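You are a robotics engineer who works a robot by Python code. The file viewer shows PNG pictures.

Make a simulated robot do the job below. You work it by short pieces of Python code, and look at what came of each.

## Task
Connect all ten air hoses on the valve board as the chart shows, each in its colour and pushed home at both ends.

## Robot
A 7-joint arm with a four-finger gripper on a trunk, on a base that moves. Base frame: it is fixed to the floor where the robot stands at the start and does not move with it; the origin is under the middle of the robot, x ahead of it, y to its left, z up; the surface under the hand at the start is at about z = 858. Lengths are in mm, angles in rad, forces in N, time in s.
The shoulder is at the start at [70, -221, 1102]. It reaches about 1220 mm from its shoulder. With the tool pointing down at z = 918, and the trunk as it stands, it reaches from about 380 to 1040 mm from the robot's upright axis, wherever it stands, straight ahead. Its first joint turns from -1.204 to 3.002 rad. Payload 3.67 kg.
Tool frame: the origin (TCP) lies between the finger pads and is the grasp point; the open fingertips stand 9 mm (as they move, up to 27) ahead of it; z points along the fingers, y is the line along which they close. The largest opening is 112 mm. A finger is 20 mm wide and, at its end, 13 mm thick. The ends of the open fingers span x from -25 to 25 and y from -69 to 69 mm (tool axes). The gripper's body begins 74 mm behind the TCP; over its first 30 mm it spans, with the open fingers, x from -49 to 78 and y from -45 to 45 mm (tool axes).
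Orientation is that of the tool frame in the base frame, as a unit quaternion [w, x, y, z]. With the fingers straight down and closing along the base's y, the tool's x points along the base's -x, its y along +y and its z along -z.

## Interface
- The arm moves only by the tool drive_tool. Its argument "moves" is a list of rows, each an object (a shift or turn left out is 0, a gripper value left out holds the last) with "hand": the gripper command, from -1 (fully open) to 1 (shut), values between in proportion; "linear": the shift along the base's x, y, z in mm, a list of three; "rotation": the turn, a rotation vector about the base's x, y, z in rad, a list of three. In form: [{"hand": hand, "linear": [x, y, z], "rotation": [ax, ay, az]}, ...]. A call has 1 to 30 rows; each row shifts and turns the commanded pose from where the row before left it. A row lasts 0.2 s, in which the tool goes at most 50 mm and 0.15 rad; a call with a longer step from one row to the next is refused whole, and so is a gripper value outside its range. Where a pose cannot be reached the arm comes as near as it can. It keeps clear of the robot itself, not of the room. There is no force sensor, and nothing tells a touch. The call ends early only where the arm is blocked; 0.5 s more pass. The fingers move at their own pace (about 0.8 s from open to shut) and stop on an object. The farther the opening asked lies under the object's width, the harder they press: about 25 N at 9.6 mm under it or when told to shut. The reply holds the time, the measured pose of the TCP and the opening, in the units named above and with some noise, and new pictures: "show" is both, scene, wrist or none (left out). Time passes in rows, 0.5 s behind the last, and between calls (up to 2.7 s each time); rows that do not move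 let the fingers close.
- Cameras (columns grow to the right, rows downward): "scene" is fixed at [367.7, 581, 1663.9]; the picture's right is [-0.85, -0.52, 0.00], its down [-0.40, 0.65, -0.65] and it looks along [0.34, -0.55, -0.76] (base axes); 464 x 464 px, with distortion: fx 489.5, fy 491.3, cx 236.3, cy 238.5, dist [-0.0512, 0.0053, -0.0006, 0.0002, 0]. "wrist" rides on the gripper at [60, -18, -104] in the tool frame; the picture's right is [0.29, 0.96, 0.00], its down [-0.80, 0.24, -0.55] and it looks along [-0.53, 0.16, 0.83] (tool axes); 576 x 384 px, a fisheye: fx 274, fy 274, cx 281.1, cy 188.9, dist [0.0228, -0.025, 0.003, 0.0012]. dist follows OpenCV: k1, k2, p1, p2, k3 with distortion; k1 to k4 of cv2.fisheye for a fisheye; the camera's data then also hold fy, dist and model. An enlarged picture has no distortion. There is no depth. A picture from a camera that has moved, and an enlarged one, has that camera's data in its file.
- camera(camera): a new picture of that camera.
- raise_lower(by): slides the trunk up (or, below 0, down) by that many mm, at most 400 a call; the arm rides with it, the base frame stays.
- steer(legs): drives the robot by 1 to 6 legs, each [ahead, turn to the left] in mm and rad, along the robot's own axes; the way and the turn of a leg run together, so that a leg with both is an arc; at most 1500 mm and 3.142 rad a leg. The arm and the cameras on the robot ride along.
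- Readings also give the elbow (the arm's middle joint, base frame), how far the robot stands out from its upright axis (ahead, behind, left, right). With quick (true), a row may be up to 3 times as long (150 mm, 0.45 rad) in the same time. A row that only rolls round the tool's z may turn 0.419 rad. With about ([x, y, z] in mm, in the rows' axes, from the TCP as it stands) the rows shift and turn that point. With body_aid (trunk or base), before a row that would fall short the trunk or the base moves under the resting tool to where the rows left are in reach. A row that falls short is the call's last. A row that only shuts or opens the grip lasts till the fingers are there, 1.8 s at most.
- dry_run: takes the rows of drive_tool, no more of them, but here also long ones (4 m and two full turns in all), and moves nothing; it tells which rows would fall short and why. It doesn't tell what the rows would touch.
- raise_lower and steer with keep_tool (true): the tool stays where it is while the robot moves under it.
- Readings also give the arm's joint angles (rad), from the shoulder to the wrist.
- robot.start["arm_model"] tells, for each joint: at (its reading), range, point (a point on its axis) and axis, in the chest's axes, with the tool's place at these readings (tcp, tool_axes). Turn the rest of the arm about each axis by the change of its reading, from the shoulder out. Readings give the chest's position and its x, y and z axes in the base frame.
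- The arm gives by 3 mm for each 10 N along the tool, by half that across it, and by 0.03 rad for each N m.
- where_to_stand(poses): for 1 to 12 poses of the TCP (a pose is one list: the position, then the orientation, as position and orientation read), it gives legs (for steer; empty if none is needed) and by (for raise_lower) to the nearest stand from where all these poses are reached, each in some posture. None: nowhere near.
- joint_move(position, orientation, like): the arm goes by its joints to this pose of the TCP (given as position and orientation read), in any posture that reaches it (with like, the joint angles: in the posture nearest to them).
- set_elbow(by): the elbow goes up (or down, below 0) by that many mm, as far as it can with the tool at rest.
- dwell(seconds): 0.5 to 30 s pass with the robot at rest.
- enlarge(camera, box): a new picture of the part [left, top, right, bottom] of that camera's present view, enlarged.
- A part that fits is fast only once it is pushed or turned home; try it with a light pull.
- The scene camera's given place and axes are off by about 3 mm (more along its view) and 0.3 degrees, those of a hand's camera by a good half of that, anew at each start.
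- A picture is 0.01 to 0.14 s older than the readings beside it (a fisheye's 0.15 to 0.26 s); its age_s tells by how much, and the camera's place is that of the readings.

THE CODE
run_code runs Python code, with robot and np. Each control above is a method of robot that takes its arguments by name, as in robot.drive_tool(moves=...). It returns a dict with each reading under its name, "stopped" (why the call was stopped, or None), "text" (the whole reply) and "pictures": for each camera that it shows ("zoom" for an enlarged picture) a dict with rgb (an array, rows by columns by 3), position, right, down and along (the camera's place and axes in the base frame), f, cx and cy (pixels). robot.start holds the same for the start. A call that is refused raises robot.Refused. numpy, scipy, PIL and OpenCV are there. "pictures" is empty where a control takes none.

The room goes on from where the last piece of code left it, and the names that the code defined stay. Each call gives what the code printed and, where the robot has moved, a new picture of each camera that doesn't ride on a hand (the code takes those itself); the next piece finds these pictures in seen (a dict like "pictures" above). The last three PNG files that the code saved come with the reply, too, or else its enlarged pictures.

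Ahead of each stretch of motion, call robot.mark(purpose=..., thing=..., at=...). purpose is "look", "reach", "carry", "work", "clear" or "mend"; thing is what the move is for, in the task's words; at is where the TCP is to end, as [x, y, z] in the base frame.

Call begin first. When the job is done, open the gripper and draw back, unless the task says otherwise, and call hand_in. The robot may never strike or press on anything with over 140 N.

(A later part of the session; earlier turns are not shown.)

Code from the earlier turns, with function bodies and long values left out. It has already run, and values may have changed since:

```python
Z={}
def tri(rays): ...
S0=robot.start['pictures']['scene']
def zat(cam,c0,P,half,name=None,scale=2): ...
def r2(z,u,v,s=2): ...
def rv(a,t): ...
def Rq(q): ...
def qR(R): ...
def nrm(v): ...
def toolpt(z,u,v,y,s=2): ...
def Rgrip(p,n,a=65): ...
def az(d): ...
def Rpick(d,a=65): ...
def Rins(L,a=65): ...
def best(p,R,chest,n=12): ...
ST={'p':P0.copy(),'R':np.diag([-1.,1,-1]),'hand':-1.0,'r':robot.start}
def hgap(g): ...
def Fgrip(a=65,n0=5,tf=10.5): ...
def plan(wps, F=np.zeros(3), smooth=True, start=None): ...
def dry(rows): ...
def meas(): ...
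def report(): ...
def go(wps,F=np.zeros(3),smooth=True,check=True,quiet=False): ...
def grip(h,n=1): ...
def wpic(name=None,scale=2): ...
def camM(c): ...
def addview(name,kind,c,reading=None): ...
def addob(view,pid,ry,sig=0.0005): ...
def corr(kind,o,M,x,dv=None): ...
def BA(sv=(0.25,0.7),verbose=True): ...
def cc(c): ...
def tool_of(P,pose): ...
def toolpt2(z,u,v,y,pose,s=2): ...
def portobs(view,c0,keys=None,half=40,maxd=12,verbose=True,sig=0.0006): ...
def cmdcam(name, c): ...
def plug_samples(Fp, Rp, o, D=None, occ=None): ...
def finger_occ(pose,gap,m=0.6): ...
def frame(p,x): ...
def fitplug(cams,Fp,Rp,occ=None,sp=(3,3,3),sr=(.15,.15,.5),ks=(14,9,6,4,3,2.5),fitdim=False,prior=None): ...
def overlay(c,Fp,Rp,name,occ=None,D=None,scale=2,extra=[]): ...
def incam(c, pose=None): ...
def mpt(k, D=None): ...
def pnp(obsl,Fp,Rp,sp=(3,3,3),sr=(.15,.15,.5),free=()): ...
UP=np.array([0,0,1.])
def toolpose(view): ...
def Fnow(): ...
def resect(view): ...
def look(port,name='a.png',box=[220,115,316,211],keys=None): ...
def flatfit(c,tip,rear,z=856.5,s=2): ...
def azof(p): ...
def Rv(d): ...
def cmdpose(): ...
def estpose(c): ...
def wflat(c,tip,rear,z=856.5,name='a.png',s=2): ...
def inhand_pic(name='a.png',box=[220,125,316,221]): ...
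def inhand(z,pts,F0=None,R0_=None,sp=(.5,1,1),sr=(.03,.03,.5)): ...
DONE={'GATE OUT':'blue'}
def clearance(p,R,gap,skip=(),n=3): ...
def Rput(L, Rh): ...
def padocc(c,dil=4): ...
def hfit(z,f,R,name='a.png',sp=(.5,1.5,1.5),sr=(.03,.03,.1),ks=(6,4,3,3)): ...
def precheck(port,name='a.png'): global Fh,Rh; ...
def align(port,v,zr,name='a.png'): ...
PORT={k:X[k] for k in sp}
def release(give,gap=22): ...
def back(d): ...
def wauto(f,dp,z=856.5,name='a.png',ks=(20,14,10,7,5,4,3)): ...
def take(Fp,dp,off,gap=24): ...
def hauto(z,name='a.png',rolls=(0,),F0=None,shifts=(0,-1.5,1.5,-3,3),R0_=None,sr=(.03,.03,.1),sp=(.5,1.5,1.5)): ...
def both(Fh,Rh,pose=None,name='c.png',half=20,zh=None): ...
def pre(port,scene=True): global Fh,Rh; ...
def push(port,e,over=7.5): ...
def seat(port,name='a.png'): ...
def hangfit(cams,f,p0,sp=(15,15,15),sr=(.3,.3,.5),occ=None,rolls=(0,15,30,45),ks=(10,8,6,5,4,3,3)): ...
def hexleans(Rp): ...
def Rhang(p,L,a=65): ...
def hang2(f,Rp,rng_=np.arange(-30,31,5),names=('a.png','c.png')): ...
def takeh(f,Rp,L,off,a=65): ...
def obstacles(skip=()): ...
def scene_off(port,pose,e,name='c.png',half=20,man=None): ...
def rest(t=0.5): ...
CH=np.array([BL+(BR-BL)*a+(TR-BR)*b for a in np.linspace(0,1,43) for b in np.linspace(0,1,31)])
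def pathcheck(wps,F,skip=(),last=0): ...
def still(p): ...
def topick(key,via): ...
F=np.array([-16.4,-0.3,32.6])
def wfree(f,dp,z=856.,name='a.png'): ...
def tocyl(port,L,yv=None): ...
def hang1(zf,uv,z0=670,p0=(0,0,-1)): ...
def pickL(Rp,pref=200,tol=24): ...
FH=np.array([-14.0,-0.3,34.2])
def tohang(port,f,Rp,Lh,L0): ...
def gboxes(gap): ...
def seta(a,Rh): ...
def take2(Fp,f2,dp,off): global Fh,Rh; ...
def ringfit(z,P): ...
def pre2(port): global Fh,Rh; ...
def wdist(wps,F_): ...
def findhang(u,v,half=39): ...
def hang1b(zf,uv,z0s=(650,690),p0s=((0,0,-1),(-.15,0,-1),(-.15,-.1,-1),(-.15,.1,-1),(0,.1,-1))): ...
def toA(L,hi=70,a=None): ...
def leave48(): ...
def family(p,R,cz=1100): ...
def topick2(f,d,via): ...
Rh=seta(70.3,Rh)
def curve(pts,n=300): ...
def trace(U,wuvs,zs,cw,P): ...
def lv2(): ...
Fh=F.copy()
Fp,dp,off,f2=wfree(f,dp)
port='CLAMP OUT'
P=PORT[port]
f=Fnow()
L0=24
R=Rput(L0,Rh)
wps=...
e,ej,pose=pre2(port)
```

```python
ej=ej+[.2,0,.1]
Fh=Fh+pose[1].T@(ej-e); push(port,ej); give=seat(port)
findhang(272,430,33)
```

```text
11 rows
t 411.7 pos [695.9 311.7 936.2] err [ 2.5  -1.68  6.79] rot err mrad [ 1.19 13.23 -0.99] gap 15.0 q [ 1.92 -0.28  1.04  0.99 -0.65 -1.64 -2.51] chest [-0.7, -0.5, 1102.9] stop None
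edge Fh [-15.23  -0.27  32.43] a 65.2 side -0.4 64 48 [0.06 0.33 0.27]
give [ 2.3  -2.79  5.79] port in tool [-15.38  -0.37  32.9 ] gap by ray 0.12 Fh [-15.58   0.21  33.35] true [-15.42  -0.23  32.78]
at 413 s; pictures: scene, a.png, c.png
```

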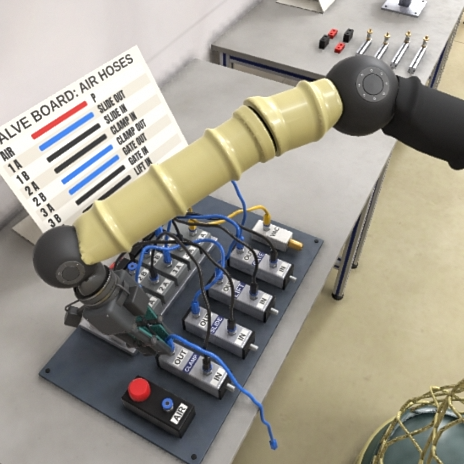

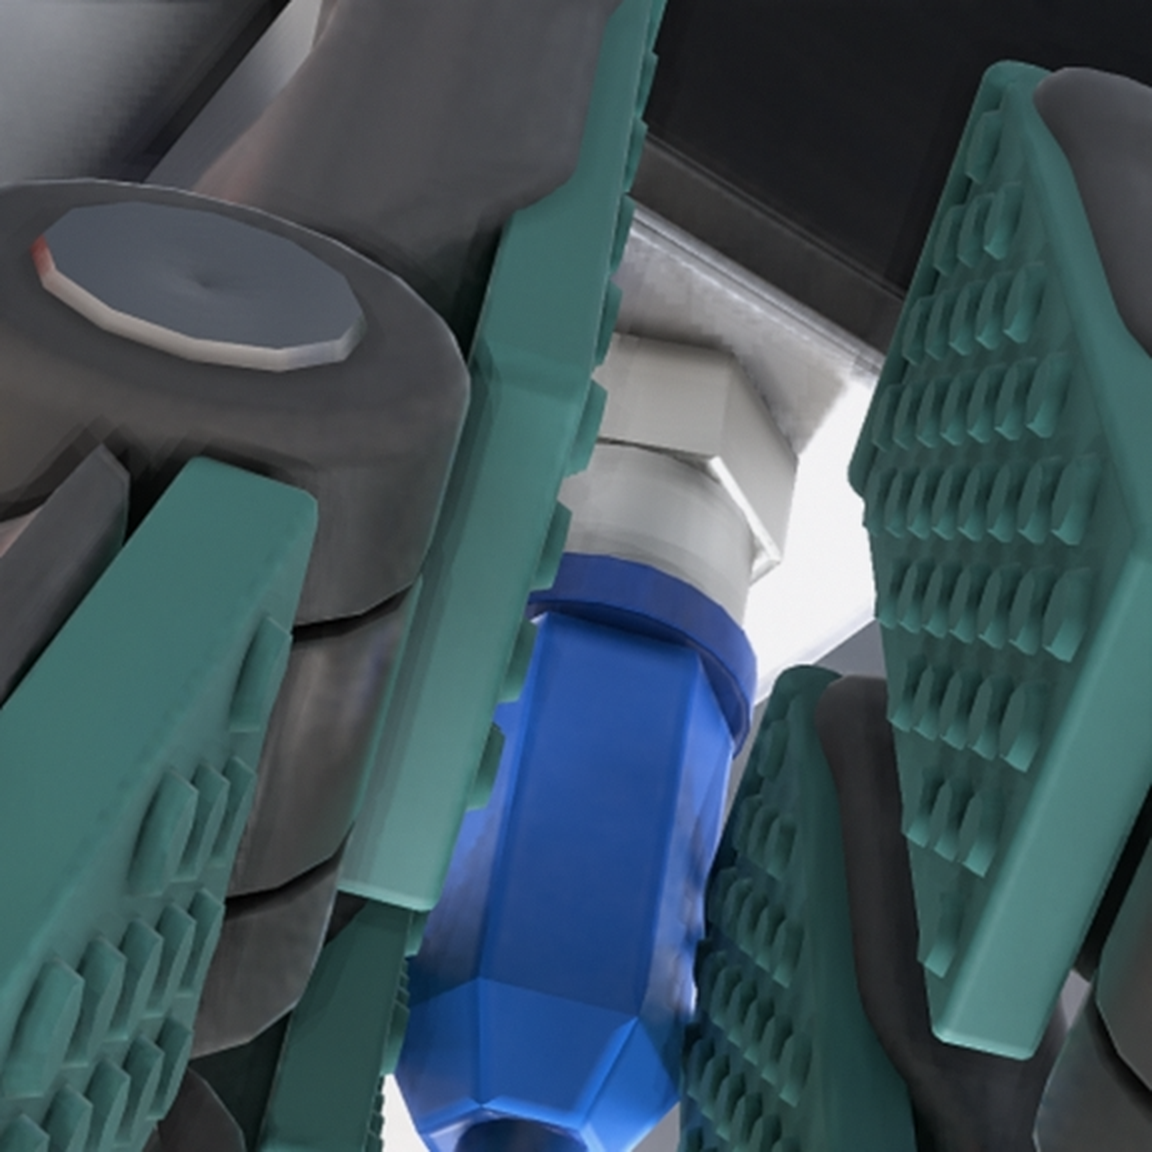

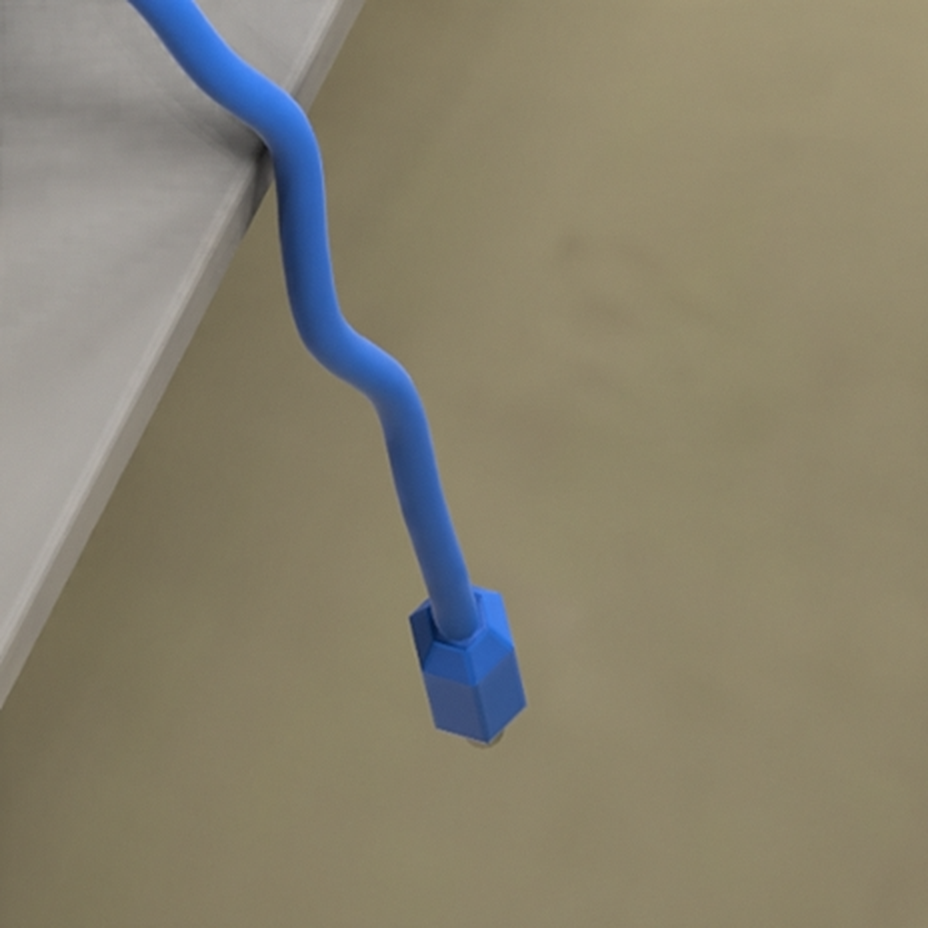

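```python
DONE[port]='blue'
fh_,Rh_=hang1b(Z['f'],(478,700),z0s=(690,730),p0s=((-.15,0,-1),(-.15,-.1,-1),(-.25,0,-1),(-.2,.1,-1)))
Lh=pickL(Rh_,200,31);print(Lh)
Fsave=Fh.copy();Fh=FH.copy()
def toh2(Lh,a=65):
    f=fh_;L1=Lh-360;prep=f+az(Lh)*34+UP*18
    return [(back(40),None,None,25),([660,350,1040],Rins(L0-25,80),hgap(30)),([520,340,1040],Rins(L0+(L1-L0)*.42,88)),([f[0]-62,f[1]+25,915],Rins(L0+(L1-L0)*.7,88),hgap(38)),([f[0]-58,f[1]+8,f[2]+100],Rins(L0+(L1-L0)*.92,82)),(prep,Rhang(Rh_[:,2],Lh,a),None,42),still(prep)]
for a in(65,70):
    wps=toh2(Lh,a);pathcheck(wps+[(fh_+[2,5,10],None,None,20)],FH,[port])
Fh=Fsave
```

```text
[461.21 283.77 693.25] [-0.15 -0.03 -0.99] 87 75 [(11, 'f'), (41, 'v'), (71, 'f'), (101, 'v'), (131, 'f'), (161, 'v'), (191, 'f'), (221, 'v'), (251, 'f'), (281, 'v'), (311, 'f'), (341, 'v')]
221
32 rows; [('edge', (1.6, 'body', 32)), ('red knob', (28.1, 'knuckle', 1))] ; every row is in reach
32 rows; [('edge', (0.0, 'body', 31)), ('red knob', (28.1, 'knuckle', 1))] ; every row is in reach
at 413 s; pictures: scene, c.png
```

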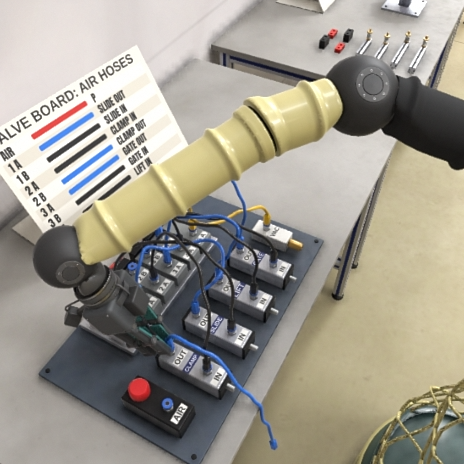

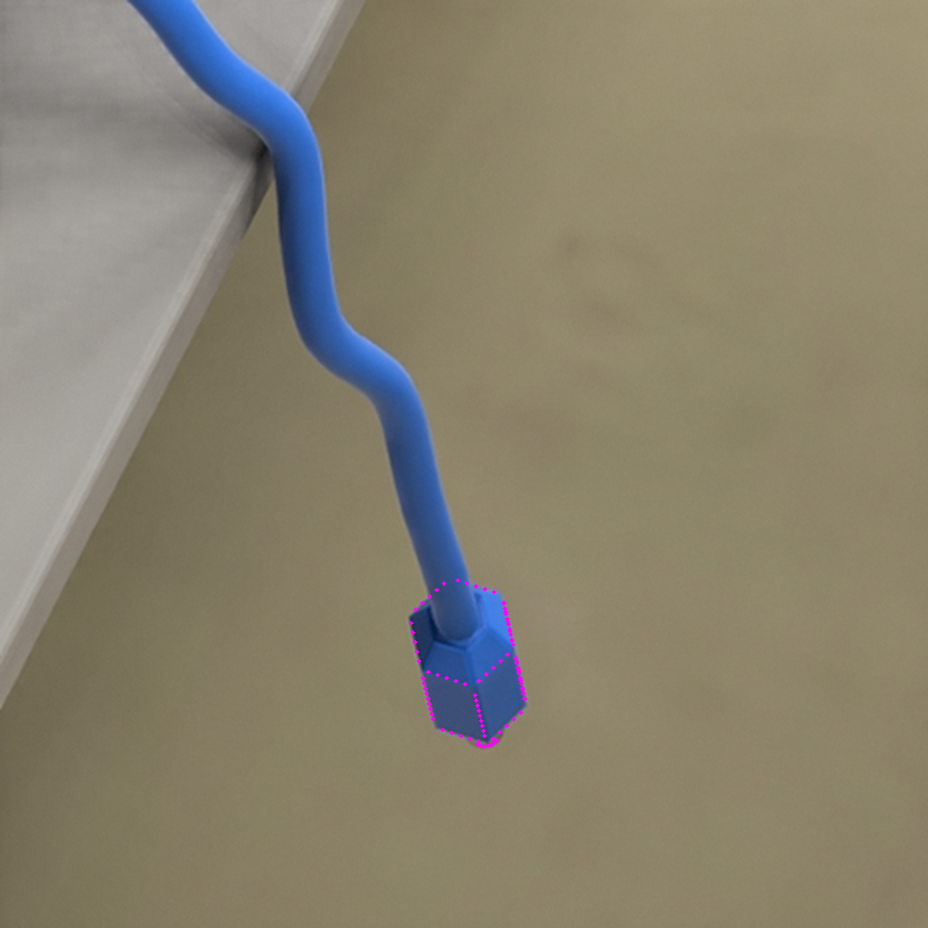

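```python
Fsave=Fh.copy();Fh=FH.copy()
for Lh,a in((161,65),(161,68),(167,68),(191,68)):
    wps=toh2(Lh,a);print(Lh,a,end=' ');pathcheck(wps+[(fh_+[2,5,10],None,None,20)],FH,[port])
Fh=Fsave
P2=PORT['2B']
for a in (65,68):
  for L in (-8,0,3,6):
    R=Rins(L,a);p=P2-R@np.array([-14.5,0,34.0]);print(a,L,clearance(p,R,15.3,['2B'],2),clearance(p,R,21,['2B'],2))
```

```text
161 65 39 rows; [('edge', (13.3, 'body', 39)), ('red knob', (28.1, 'knuckle', 1))] ; every row is in reach
161 68 39 rows; [('edge', (7.8, 'body', 39)), ('red knob', (28.1, 'knuckle', 1))] ; every row is in reach
167 68 38 rows; [('edge', (12.3, 'body', 38)), ('red knob', (28.1, 'knuckle', 1))] ; every row is in reach
191 68 36 rows; [('edge', (18.7, 'body', 36)), ('red knob', (28.1, 'knuckle', 1))] ; every row is in reach
65 -8 [(('tip', 'solenoid'), 1.5), (('knuckle', '3B plug'), 20.8)] [(('tip', 'solenoid'), 1.0), (('tip', '3B'), 13.6)]
65 0 [(('tip', 'solenoid'), 2.6), (('knuckle', '3B plug'), 23.4)] [(('tip', 'solenoid'), 2.6), (('tip', '3B plug'), 14.8)]
65 3 [(('tip', 'solenoid'), 3.0), (('knuckle', '3B plug'), 24.3)] [(('tip', 'solenoid'), 3.0), (('tip', '3B plug'), 14.9)]
65 6 [(('tip', 'solenoid'), 2.7), (('knuckle', '1B plug'), 23.5)] [(('tip', 'solenoid'), 2.7), (('tip', '3B plug'), 14.9)]
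68 -8 [(('tip', 'solenoid'), 3.3), (('tip', '3B'), 16.5)] [(('tip', 'solenoid'), 3.0), (('tip', '3B'), 13.7)]
68 0 [(('tip', 'solenoid'), 4.5), (('knuckle', '3B plug'), 23.2)] [(('tip', 'solenoid'), 4.5), (('tip', '3B plug'), 14.8)]
68 3 [(('tip', 'solenoid'), 4.9), (('knuckle', '3B plug'), 24.0)] [(('tip', 'solenoid'), 4.9), (('tip', '3B plug'), 14.9)]
68 6 [(('tip', 'solenoid'), 4.6), (('knuckle', '1B plug'), 23.2)] [(('tip', 'solenoid'), 4.6), (('tip', '3B plug'), 14.9)]
at 413 s; pictures: scene
```

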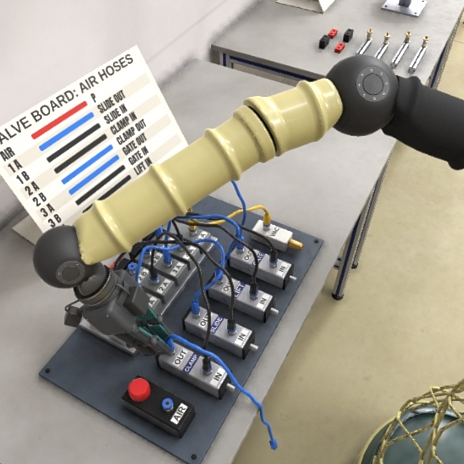

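```python
Lh=166
robot.mark(purpose='clear',thing='blue hose at CLAMP OUT',at=(ST['p']-ST['R'][:,2]*40).tolist())
release(6.8,23);Fh=FH.copy();wps=toh2(Lh,65)
robot.mark(purpose='reach',thing='free end of the blue hose',at=(fh_-Rhang(Rh_[:,2],Lh)@FH).tolist())
go(wps,FH);fh_,Rh_,off=hang2(fh_,Rh_)
for a in (65,67): pathcheck([(fh_,Rhang(Rh_[:,2],Lh,a),None,20)],FH)
```

```text
t 413.7 pos [696.7 310.6 934.7] err [ 3.3  -2.78 -0.01] rot err mrad [ 0.62  0.25 -6.57] gap 22.8 q [ 1.92 -0.28  1.04  1.   -0.66 -1.63 -2.5 ] chest [0.5, -0.8, 1101.5] stop None
37 rows
t 424.3 pos [408.5 299.  740.3] err [ 2.35 -0.72  0.44] rot err mrad [-6.29  4.67  0.43] gap 38.1 q [ 1.87 -0.34  1.1   1.92 -1.62 -1.22  2.45] chest [0.1, -0.2, 1101.8] stop None
F [461.12 287.29 699.41] axis [-0.13 -0.04 -0.99] ray miss [0.79 0.79] wrist only depth diff -0.8 182 168 [(12, 'f'), (42, 'v'), (72, 'f'), (102, 'v'), (132, 'f'), (162, 'v'), (192, 'f'), (222, 'v'), (252, 'f'), (282, 'v'), (312, 'f'), (342, 'v')]
4 rows; [('edge', (22.4, 'body', 4))] ; every row is in reach
4 rows; [('edge', (18.8, 'body', 4))] ; every row is in reach
at 424 s; pictures: scene, a.png, c.png
```

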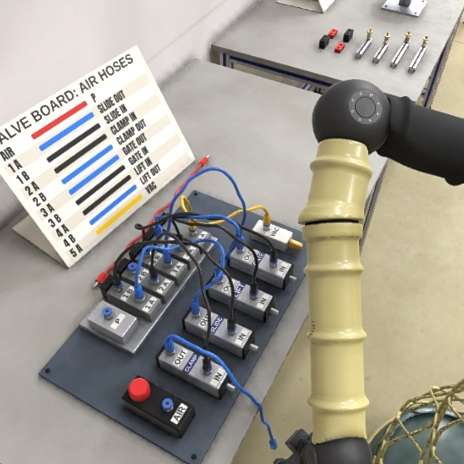

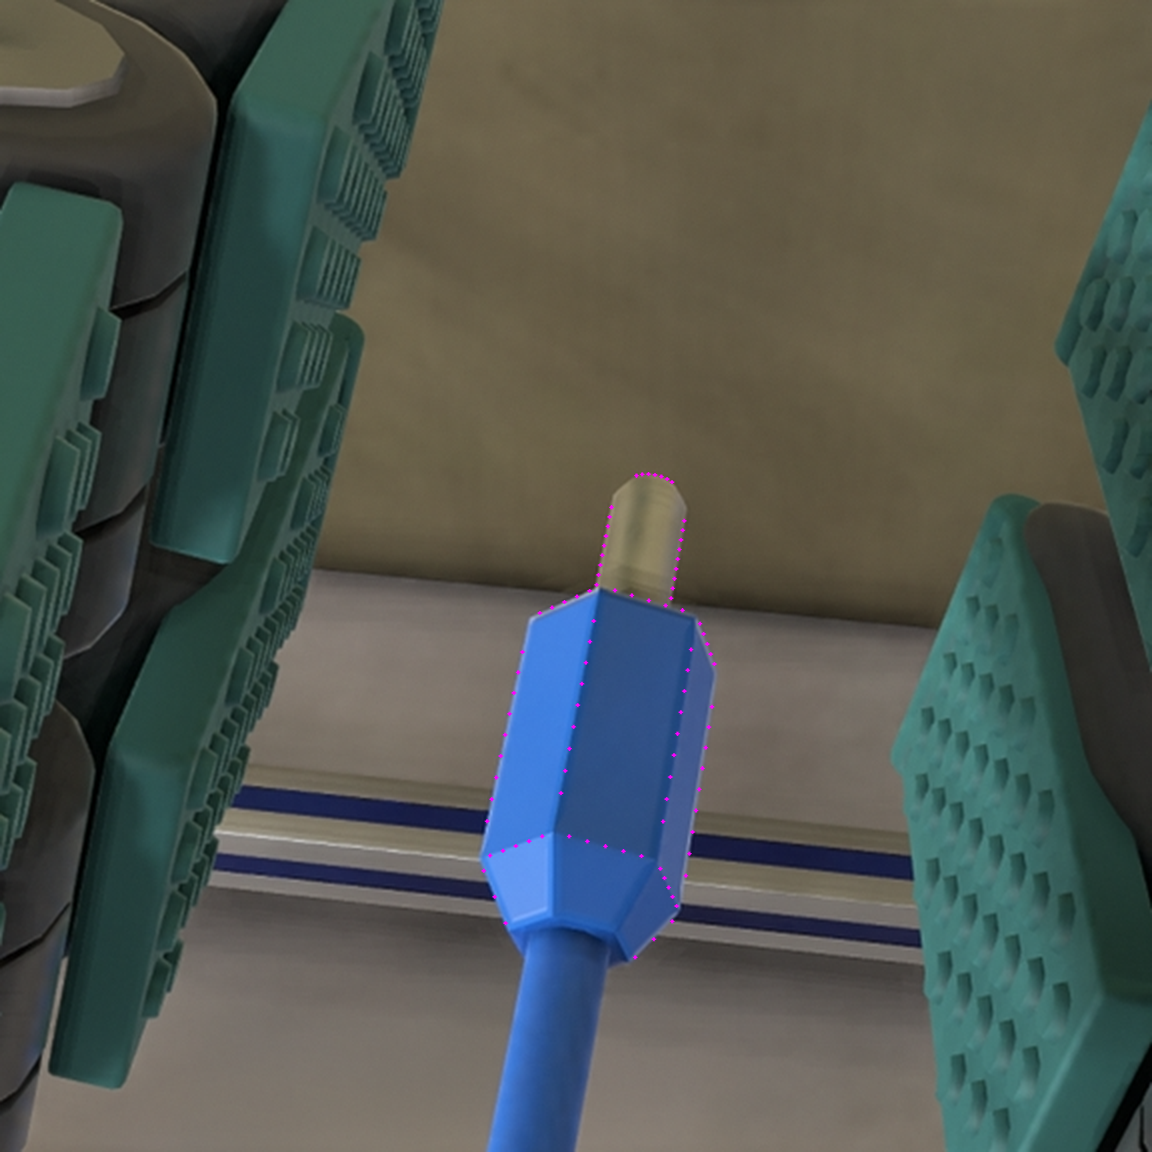

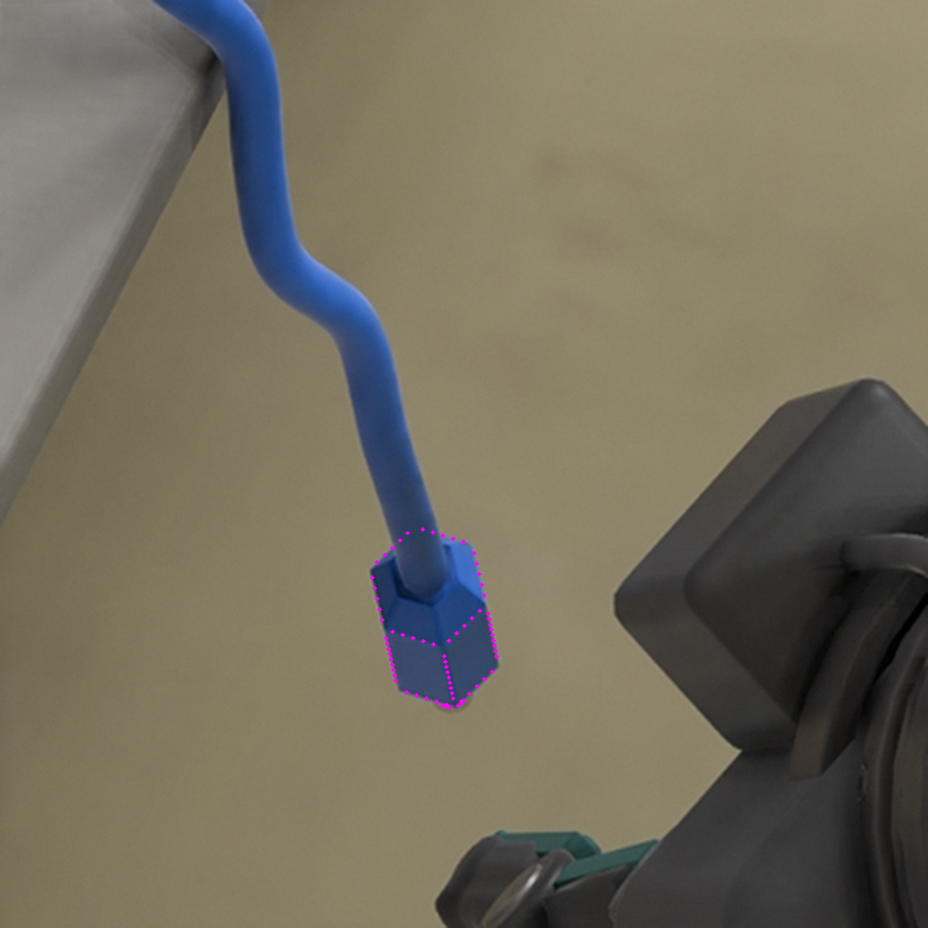

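```python
Fh,Rh=takeh(fh_,Rh_,164,off,a=68)
Z['m']=zat('scene',S0,PORT['2B']+UP*50+[-30,20,0],55,'b.png')
```

```text
6 rows
t 425.7 pos [440.6 294.2 729.2] err [ 1.71 -1.99  0.27] rot err mrad [-0.44  2.76  5.8 ] gap 25.6 q [ 1.82 -0.29  1.09  1.87 -1.62 -1.23  2.4 ] chest [-0.2, -0.6, 1102.3] stop None
t 426.3 pos [439.9 295.2 730.1] err [ 1.01 -0.99  1.17] rot err mrad [-0.44  2.76  5.8 ] gap 15.4 q [ 1.82 -0.29  1.09  1.87 -1.62 -1.23  2.4 ] chest [-0.1, -0.8, 1102.3] stop None
edge Fh [-14.09  -0.38  33.88] a 68.0 side -0.1 72 61 [0.06 0.32 0.3 ]
at 426 s; pictures: scene, a.png, b.png
```

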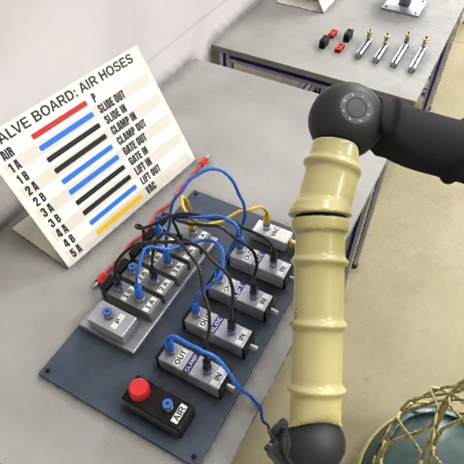

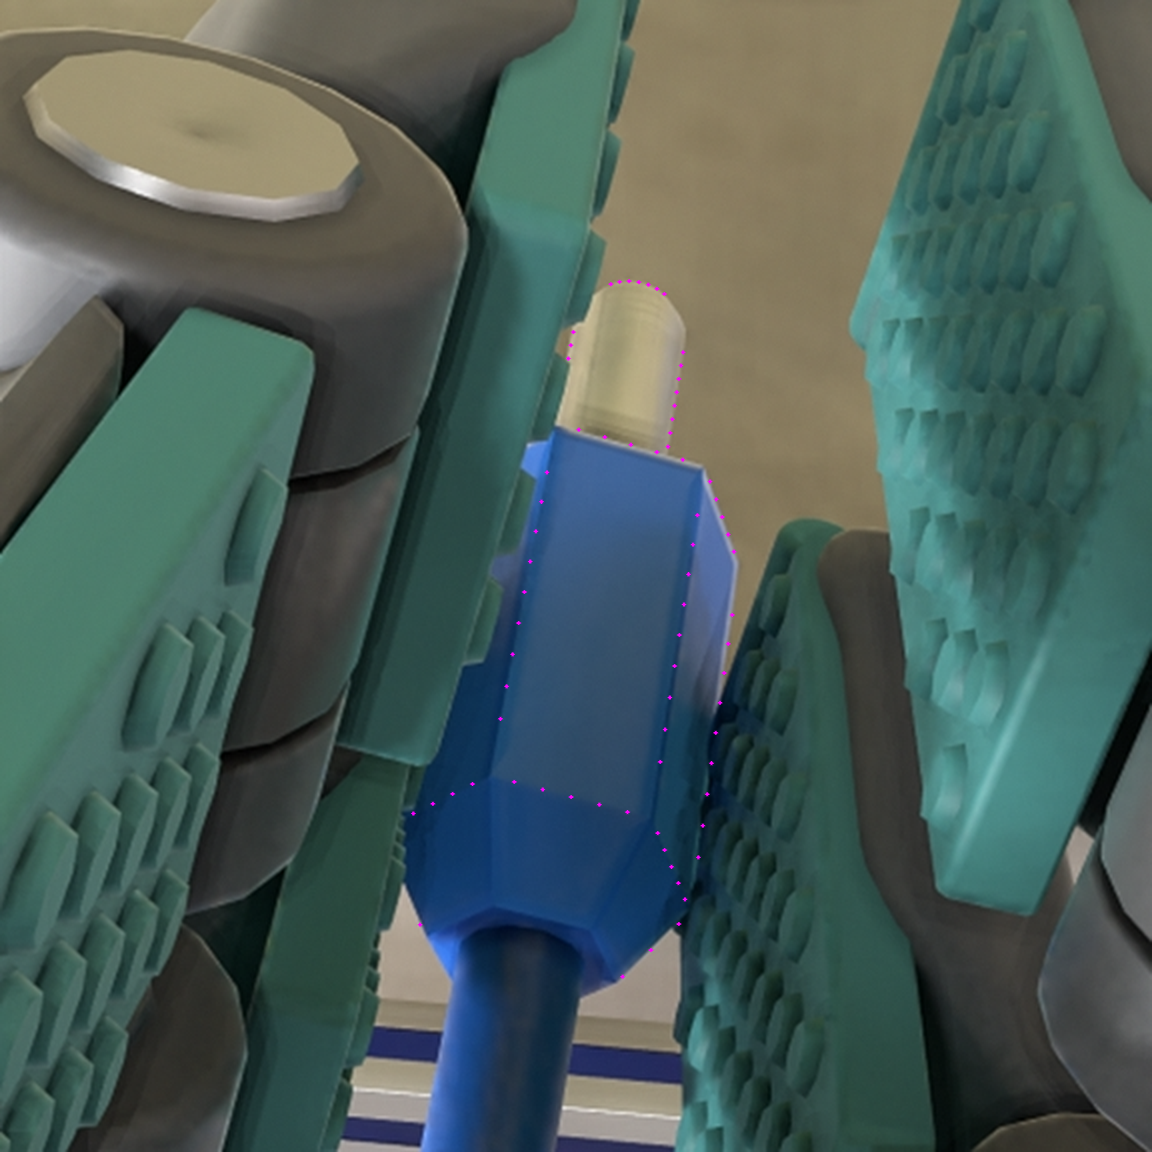

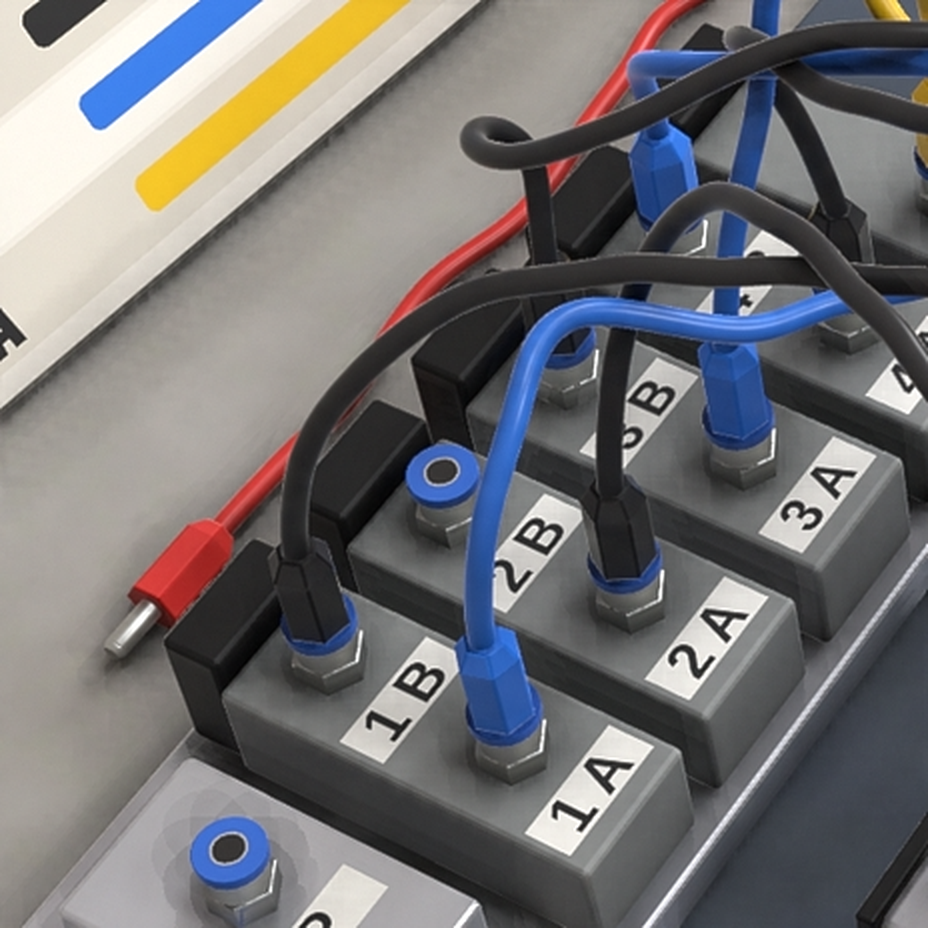

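```python
Fh=np.array([-14.2,-.35,34.1]);Rh=seta(67.8,Rh);port='2B';P=PORT[port];f=Fnow();L=3;R=Rput(L,Rh)
print(clearance(P-R@Fh,R,15.3,[port]))
wps=[(f+[-22,0,70],Rins(-185,75),None,35),([450,285,905],Rins(-147,80)),([530,270,1085],Rins(-108,78)),([620,255,1115],Rins(-70,76)),([720,248,1110],Rins(-30,77)),([818,220,1090],Rins(0,79)),(P+[8,8,110],Rins(3,74)),(P+[3,6,55],R,None,30),(P+[0,1.5,23],None,None,18),still(P+[0,1.5,23])]
print(wdist(wps,Fh));pathcheck(wps+[(P-UP*1,None,None,10)],Fh,[port])
```

```text
[(('tip', 'solenoid'), 4.8), (('knuckle', '3B plug'), 23.9), (('knuckle', '1B plug'), 24.3)]
[654 650 635 616 600 589 583 579 578 581 587 598 613 632 652 669 687 706 727 749 772 797 822 846 870 891 912 932 950 960 969 975 978 976 973 972 972
 972]
40 rows; [('solenoid', (3.9, 'tip', 40)), ('edge', (17.3, 'body', 1)), ('1B plug', (17.5, 'tip', 37)), ('3B plug', (18.0, 'tip', 38))] ; every row is in reach
at 426 s; pictures: scene
```

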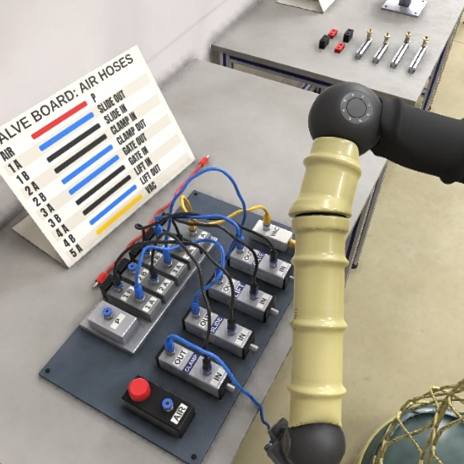

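```python
robot.mark(purpose='carry',thing='blue hose to 2B',at=(P-R@Fh).tolist())
go(wps,Fh);e,ej,pose=pre2(port)
Z['m']=zat('scene',S0,PORT['2B']+UP*50+[-30,20,0],55,'b.png')
```

```text
37 rows
t 434.6 pos [858.9 203.9 971. ] err [ 3.89 -1.24  1.79] rot err mrad [-0.11 -2.88 -1.35] gap 15.4 q [ 1.7  -0.16  1.44  0.62 -1.11 -1.87 -2.38] chest [0.8, 0.1, 1102.2] stop None
V50 ['P', 'AIR']
edge Fh [-14.56  -0.44  34.69] a 67.8 side -0.6 70 52 [0.07 0.33 0.3 ]
edge Fh [-14.65  -0.41  34.81] a 67.8 side -0.7 70 50 [0.08 0.35 0.31]
wrist depth vs prior 0.8
ring [-2.81  1.73] 29 [ 0.15 -0.15]
tip-port [ 3.28 -0.45  8.56]
off cmd [ 3.61 -2.21  0.52] axis [ 0.    0.01 -1.  ]
scene shift px [7. 7.] score 11.6 vs 5.0 n 66 ring [ 0.41 -0.52] 65 joint e [ 2.72 -0.53  7.99] scene resid [ 0.   -0.08  0.04]
at 435 s; pictures: scene, a.png, c.png, b.png
```

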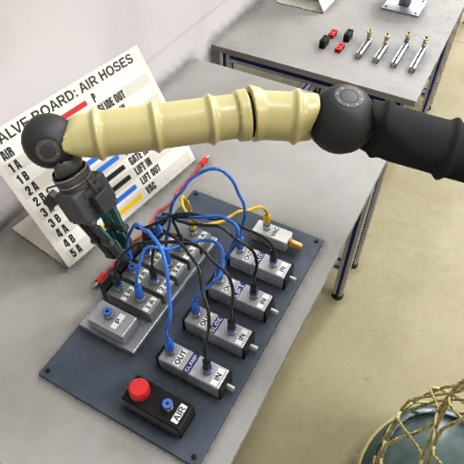

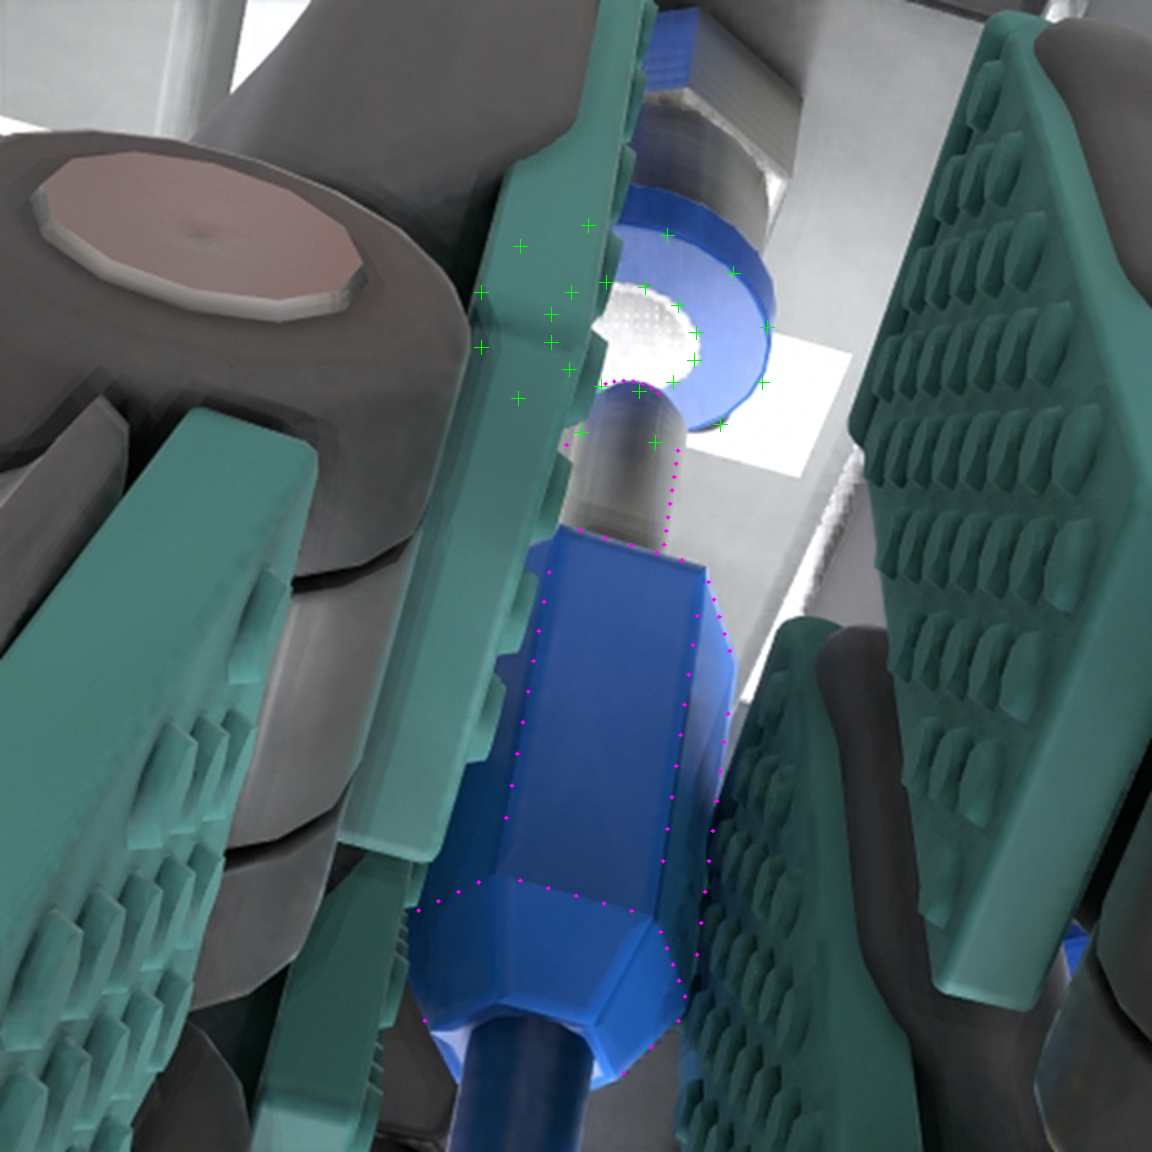

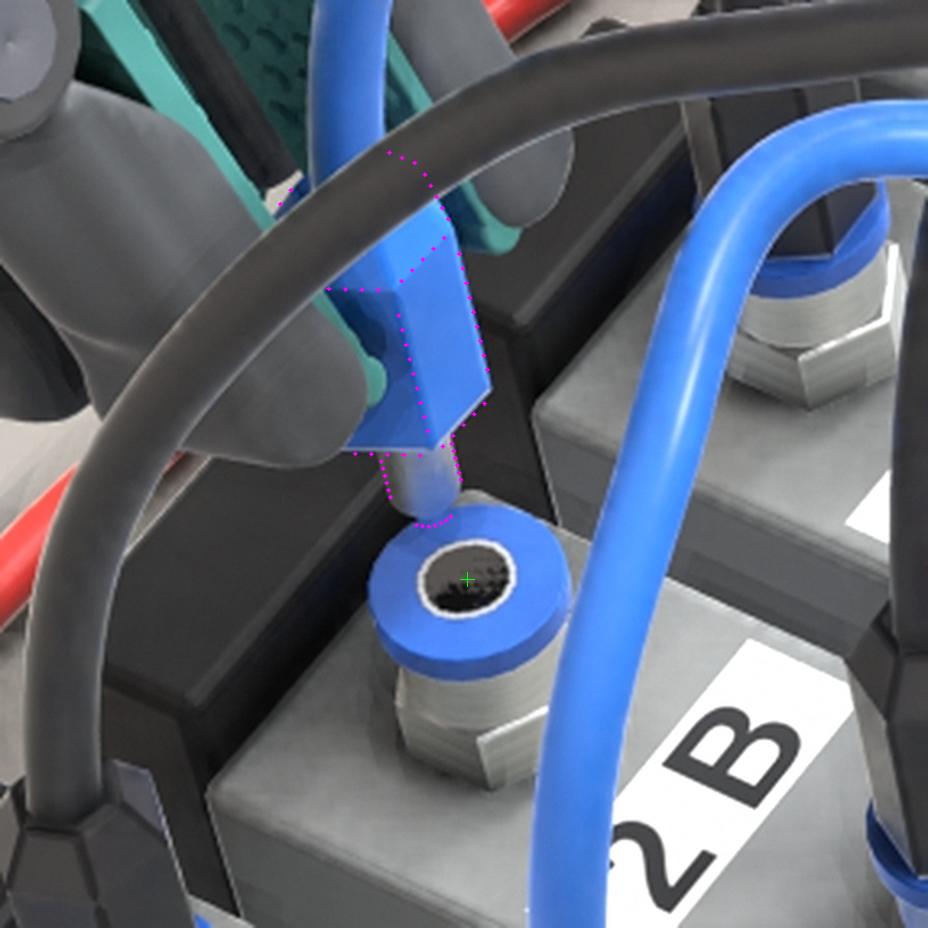

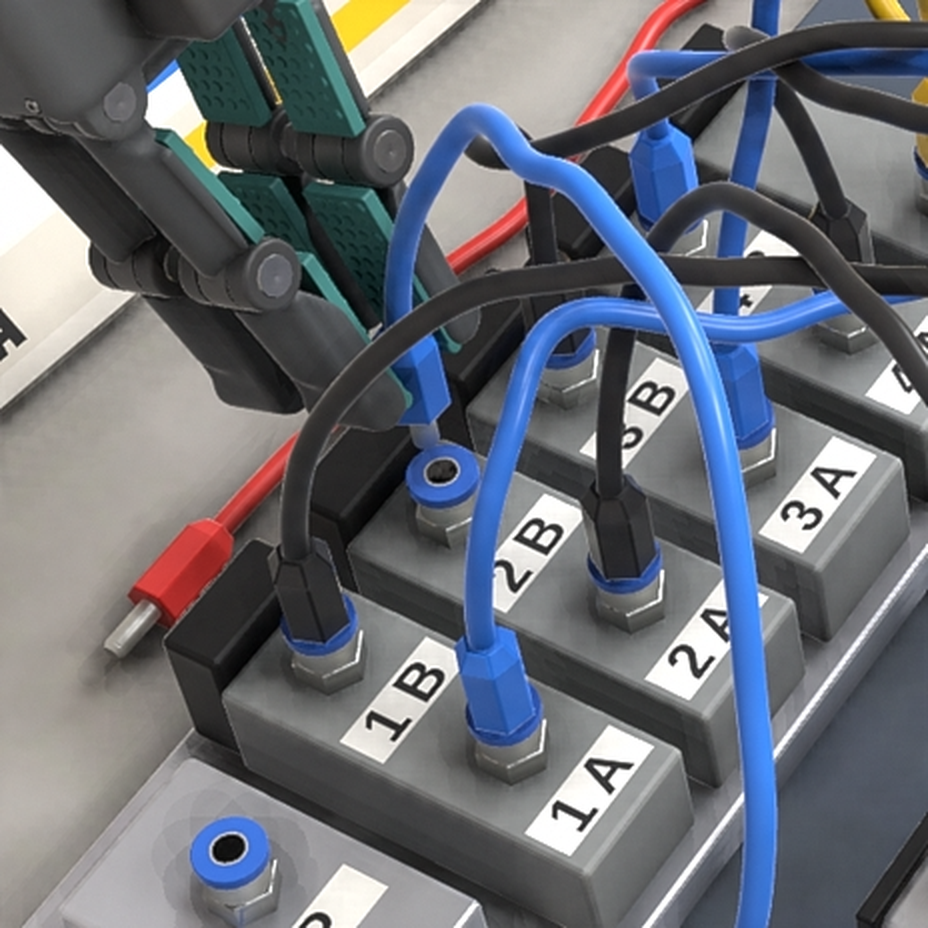

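```python
ej=ej+[.1,-.2,0]
Fh=Fh+pose[1].T@(ej-e); push(port,ej); give=seat(port)
Z['rr']=zat('scene',S0,np.array([928,-175,856.]),22,'b.png');Z['rl']=zat('scene',S0,np.array([905,228,856.]),22,'c.png')
```

```text
11 rows
t 436.9 pos [856.1 204.9 947.7] err [ 3.92 -0.97  8.68] rot err mrad [ 5.07  9.42 -4.48] gap 15.4 q [ 1.68 -0.16  1.42  0.63 -1.1  -1.84 -2.38] chest [-2.0, -0.8, 1103.9] stop None
edge Fh [-14.66  -0.2   34.83] a 67.5 side -0.3 68 44 [0.08 0.34 0.31]
give [ 4.   -2.51  7.8 ] port in tool [-14.73  -0.48  35.23] gap by ray 0.19 Fh [-14.68  -0.2   35.15] true [-14.77  -0.17  35.04]
at 437 s; pictures: scene, a.png, b.png, c.png
```

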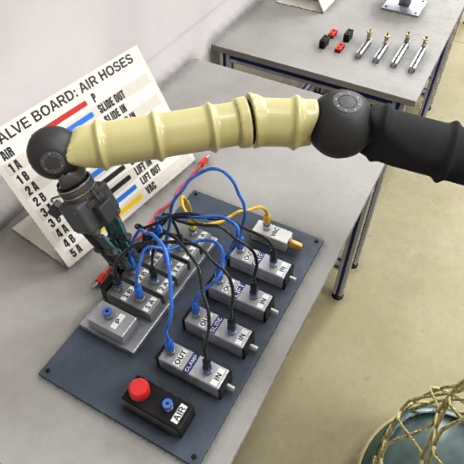

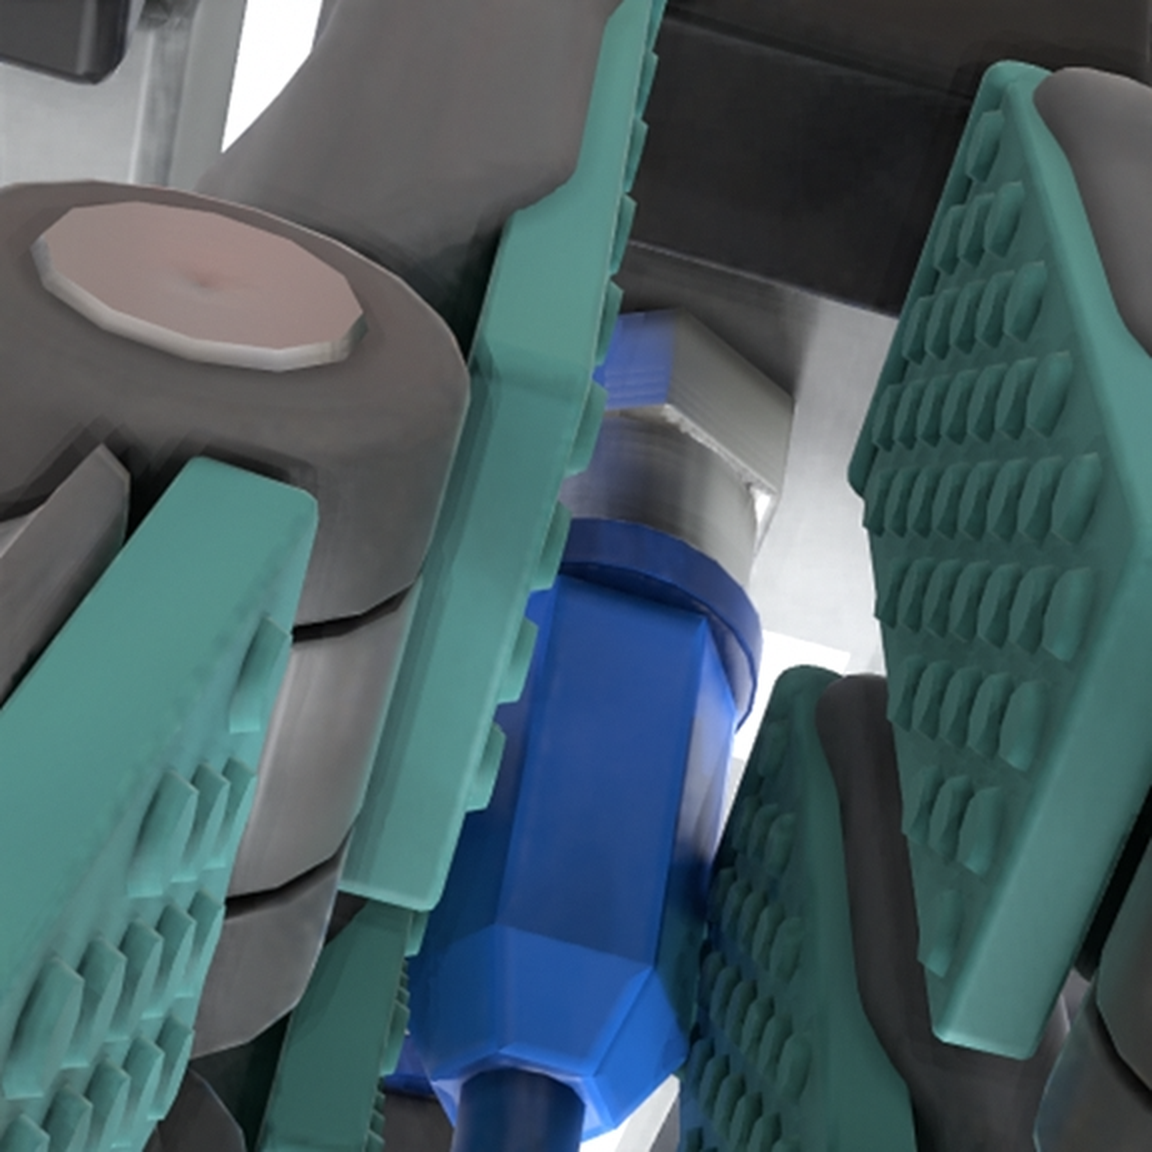

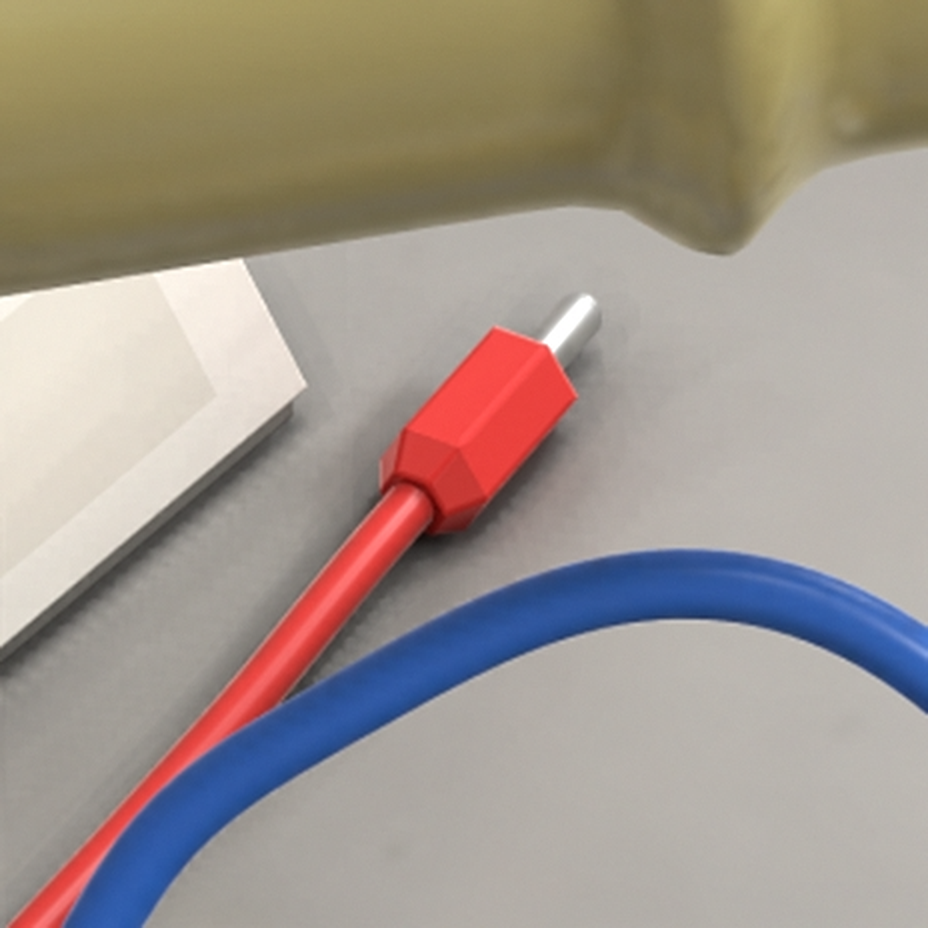

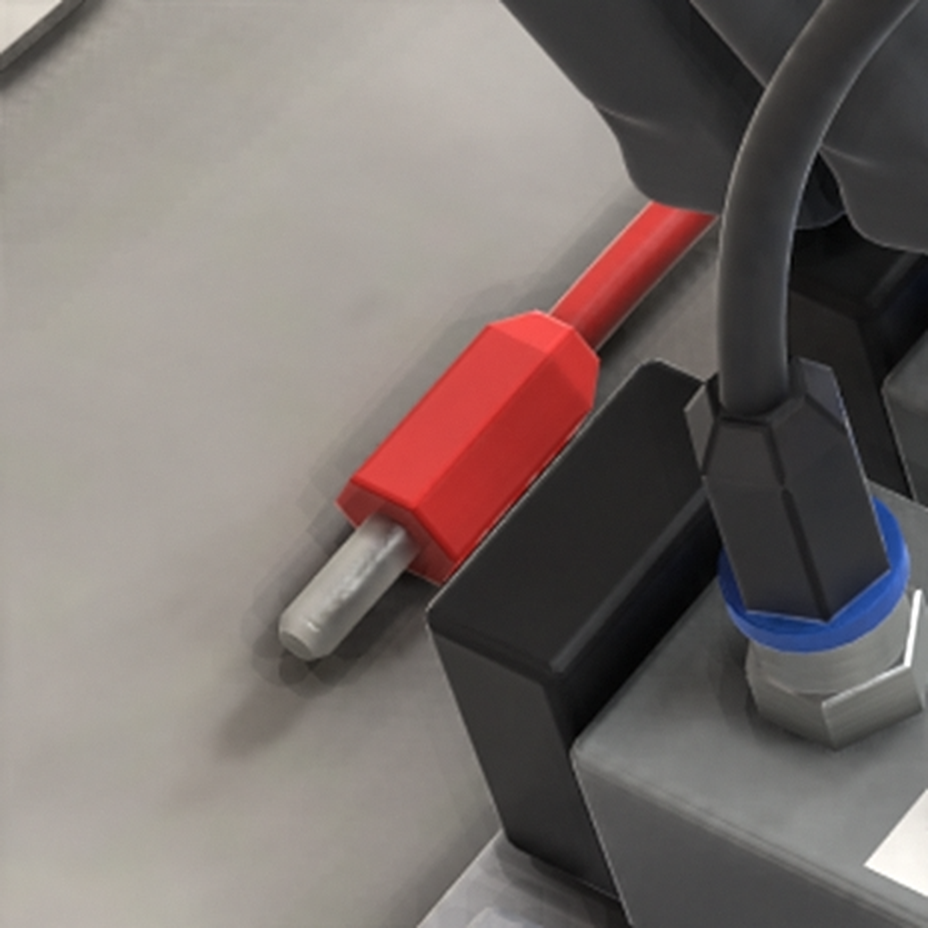

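```python
DONE['2B']='blue'
def lyfit(zf,uv,d0,name):
    zf=cc(zf);o,d=r2(zf,*uv);q=o+d*(856.2-o[2])/d[2];b=None
    for dd in(-8,-4,0,4,8):
        pp=az(d0+dd);f_,R_,info=fitplug([zf],q.copy(),frame(pp,np.cross(UP,pp)),None,sp=(4,.1,4),sr=(.01,.15,.02),ks=(12,9,7,5,4,3,3))
        if b is None or info['inl']>b[2]['inl']: b=(f_,R_,info)
    print(b[0],azof(b[1][:,2]),b[2]['n'],b[2]['inl']);overlay(zf,b[0],b[1],name,extra=list(CH[(CH[:,2]<880)]));return b[0],azof(b[1][:,2])
RR=lyfit(Z['rr'],(535,368),-95,'b.png');RL=lyfit(Z['rl'],(395,535),93,'c.png')
o,d=r2(cc(Z['rr']),307,385)
for z in(852,854,856,858): print(o+d*(z-o[2])/d[2])
Z['air']=zat('scene',S0,PORT['AIR']+[25,0,-15],42,'a.png')
```

```text
[ 926.27 -189.11  856.2 ] -86.23469008373294 101 96
[901.87 238.89 856.2 ] 93.51365494569777 117 106
[ 950.56 -178.6   852.  ]
[ 949.12 -176.73  854.  ]
[ 947.67 -174.86  856.  ]
[ 946.23 -172.99  858.  ]
at 437 s; pictures: b.png, c.png, a.png
```

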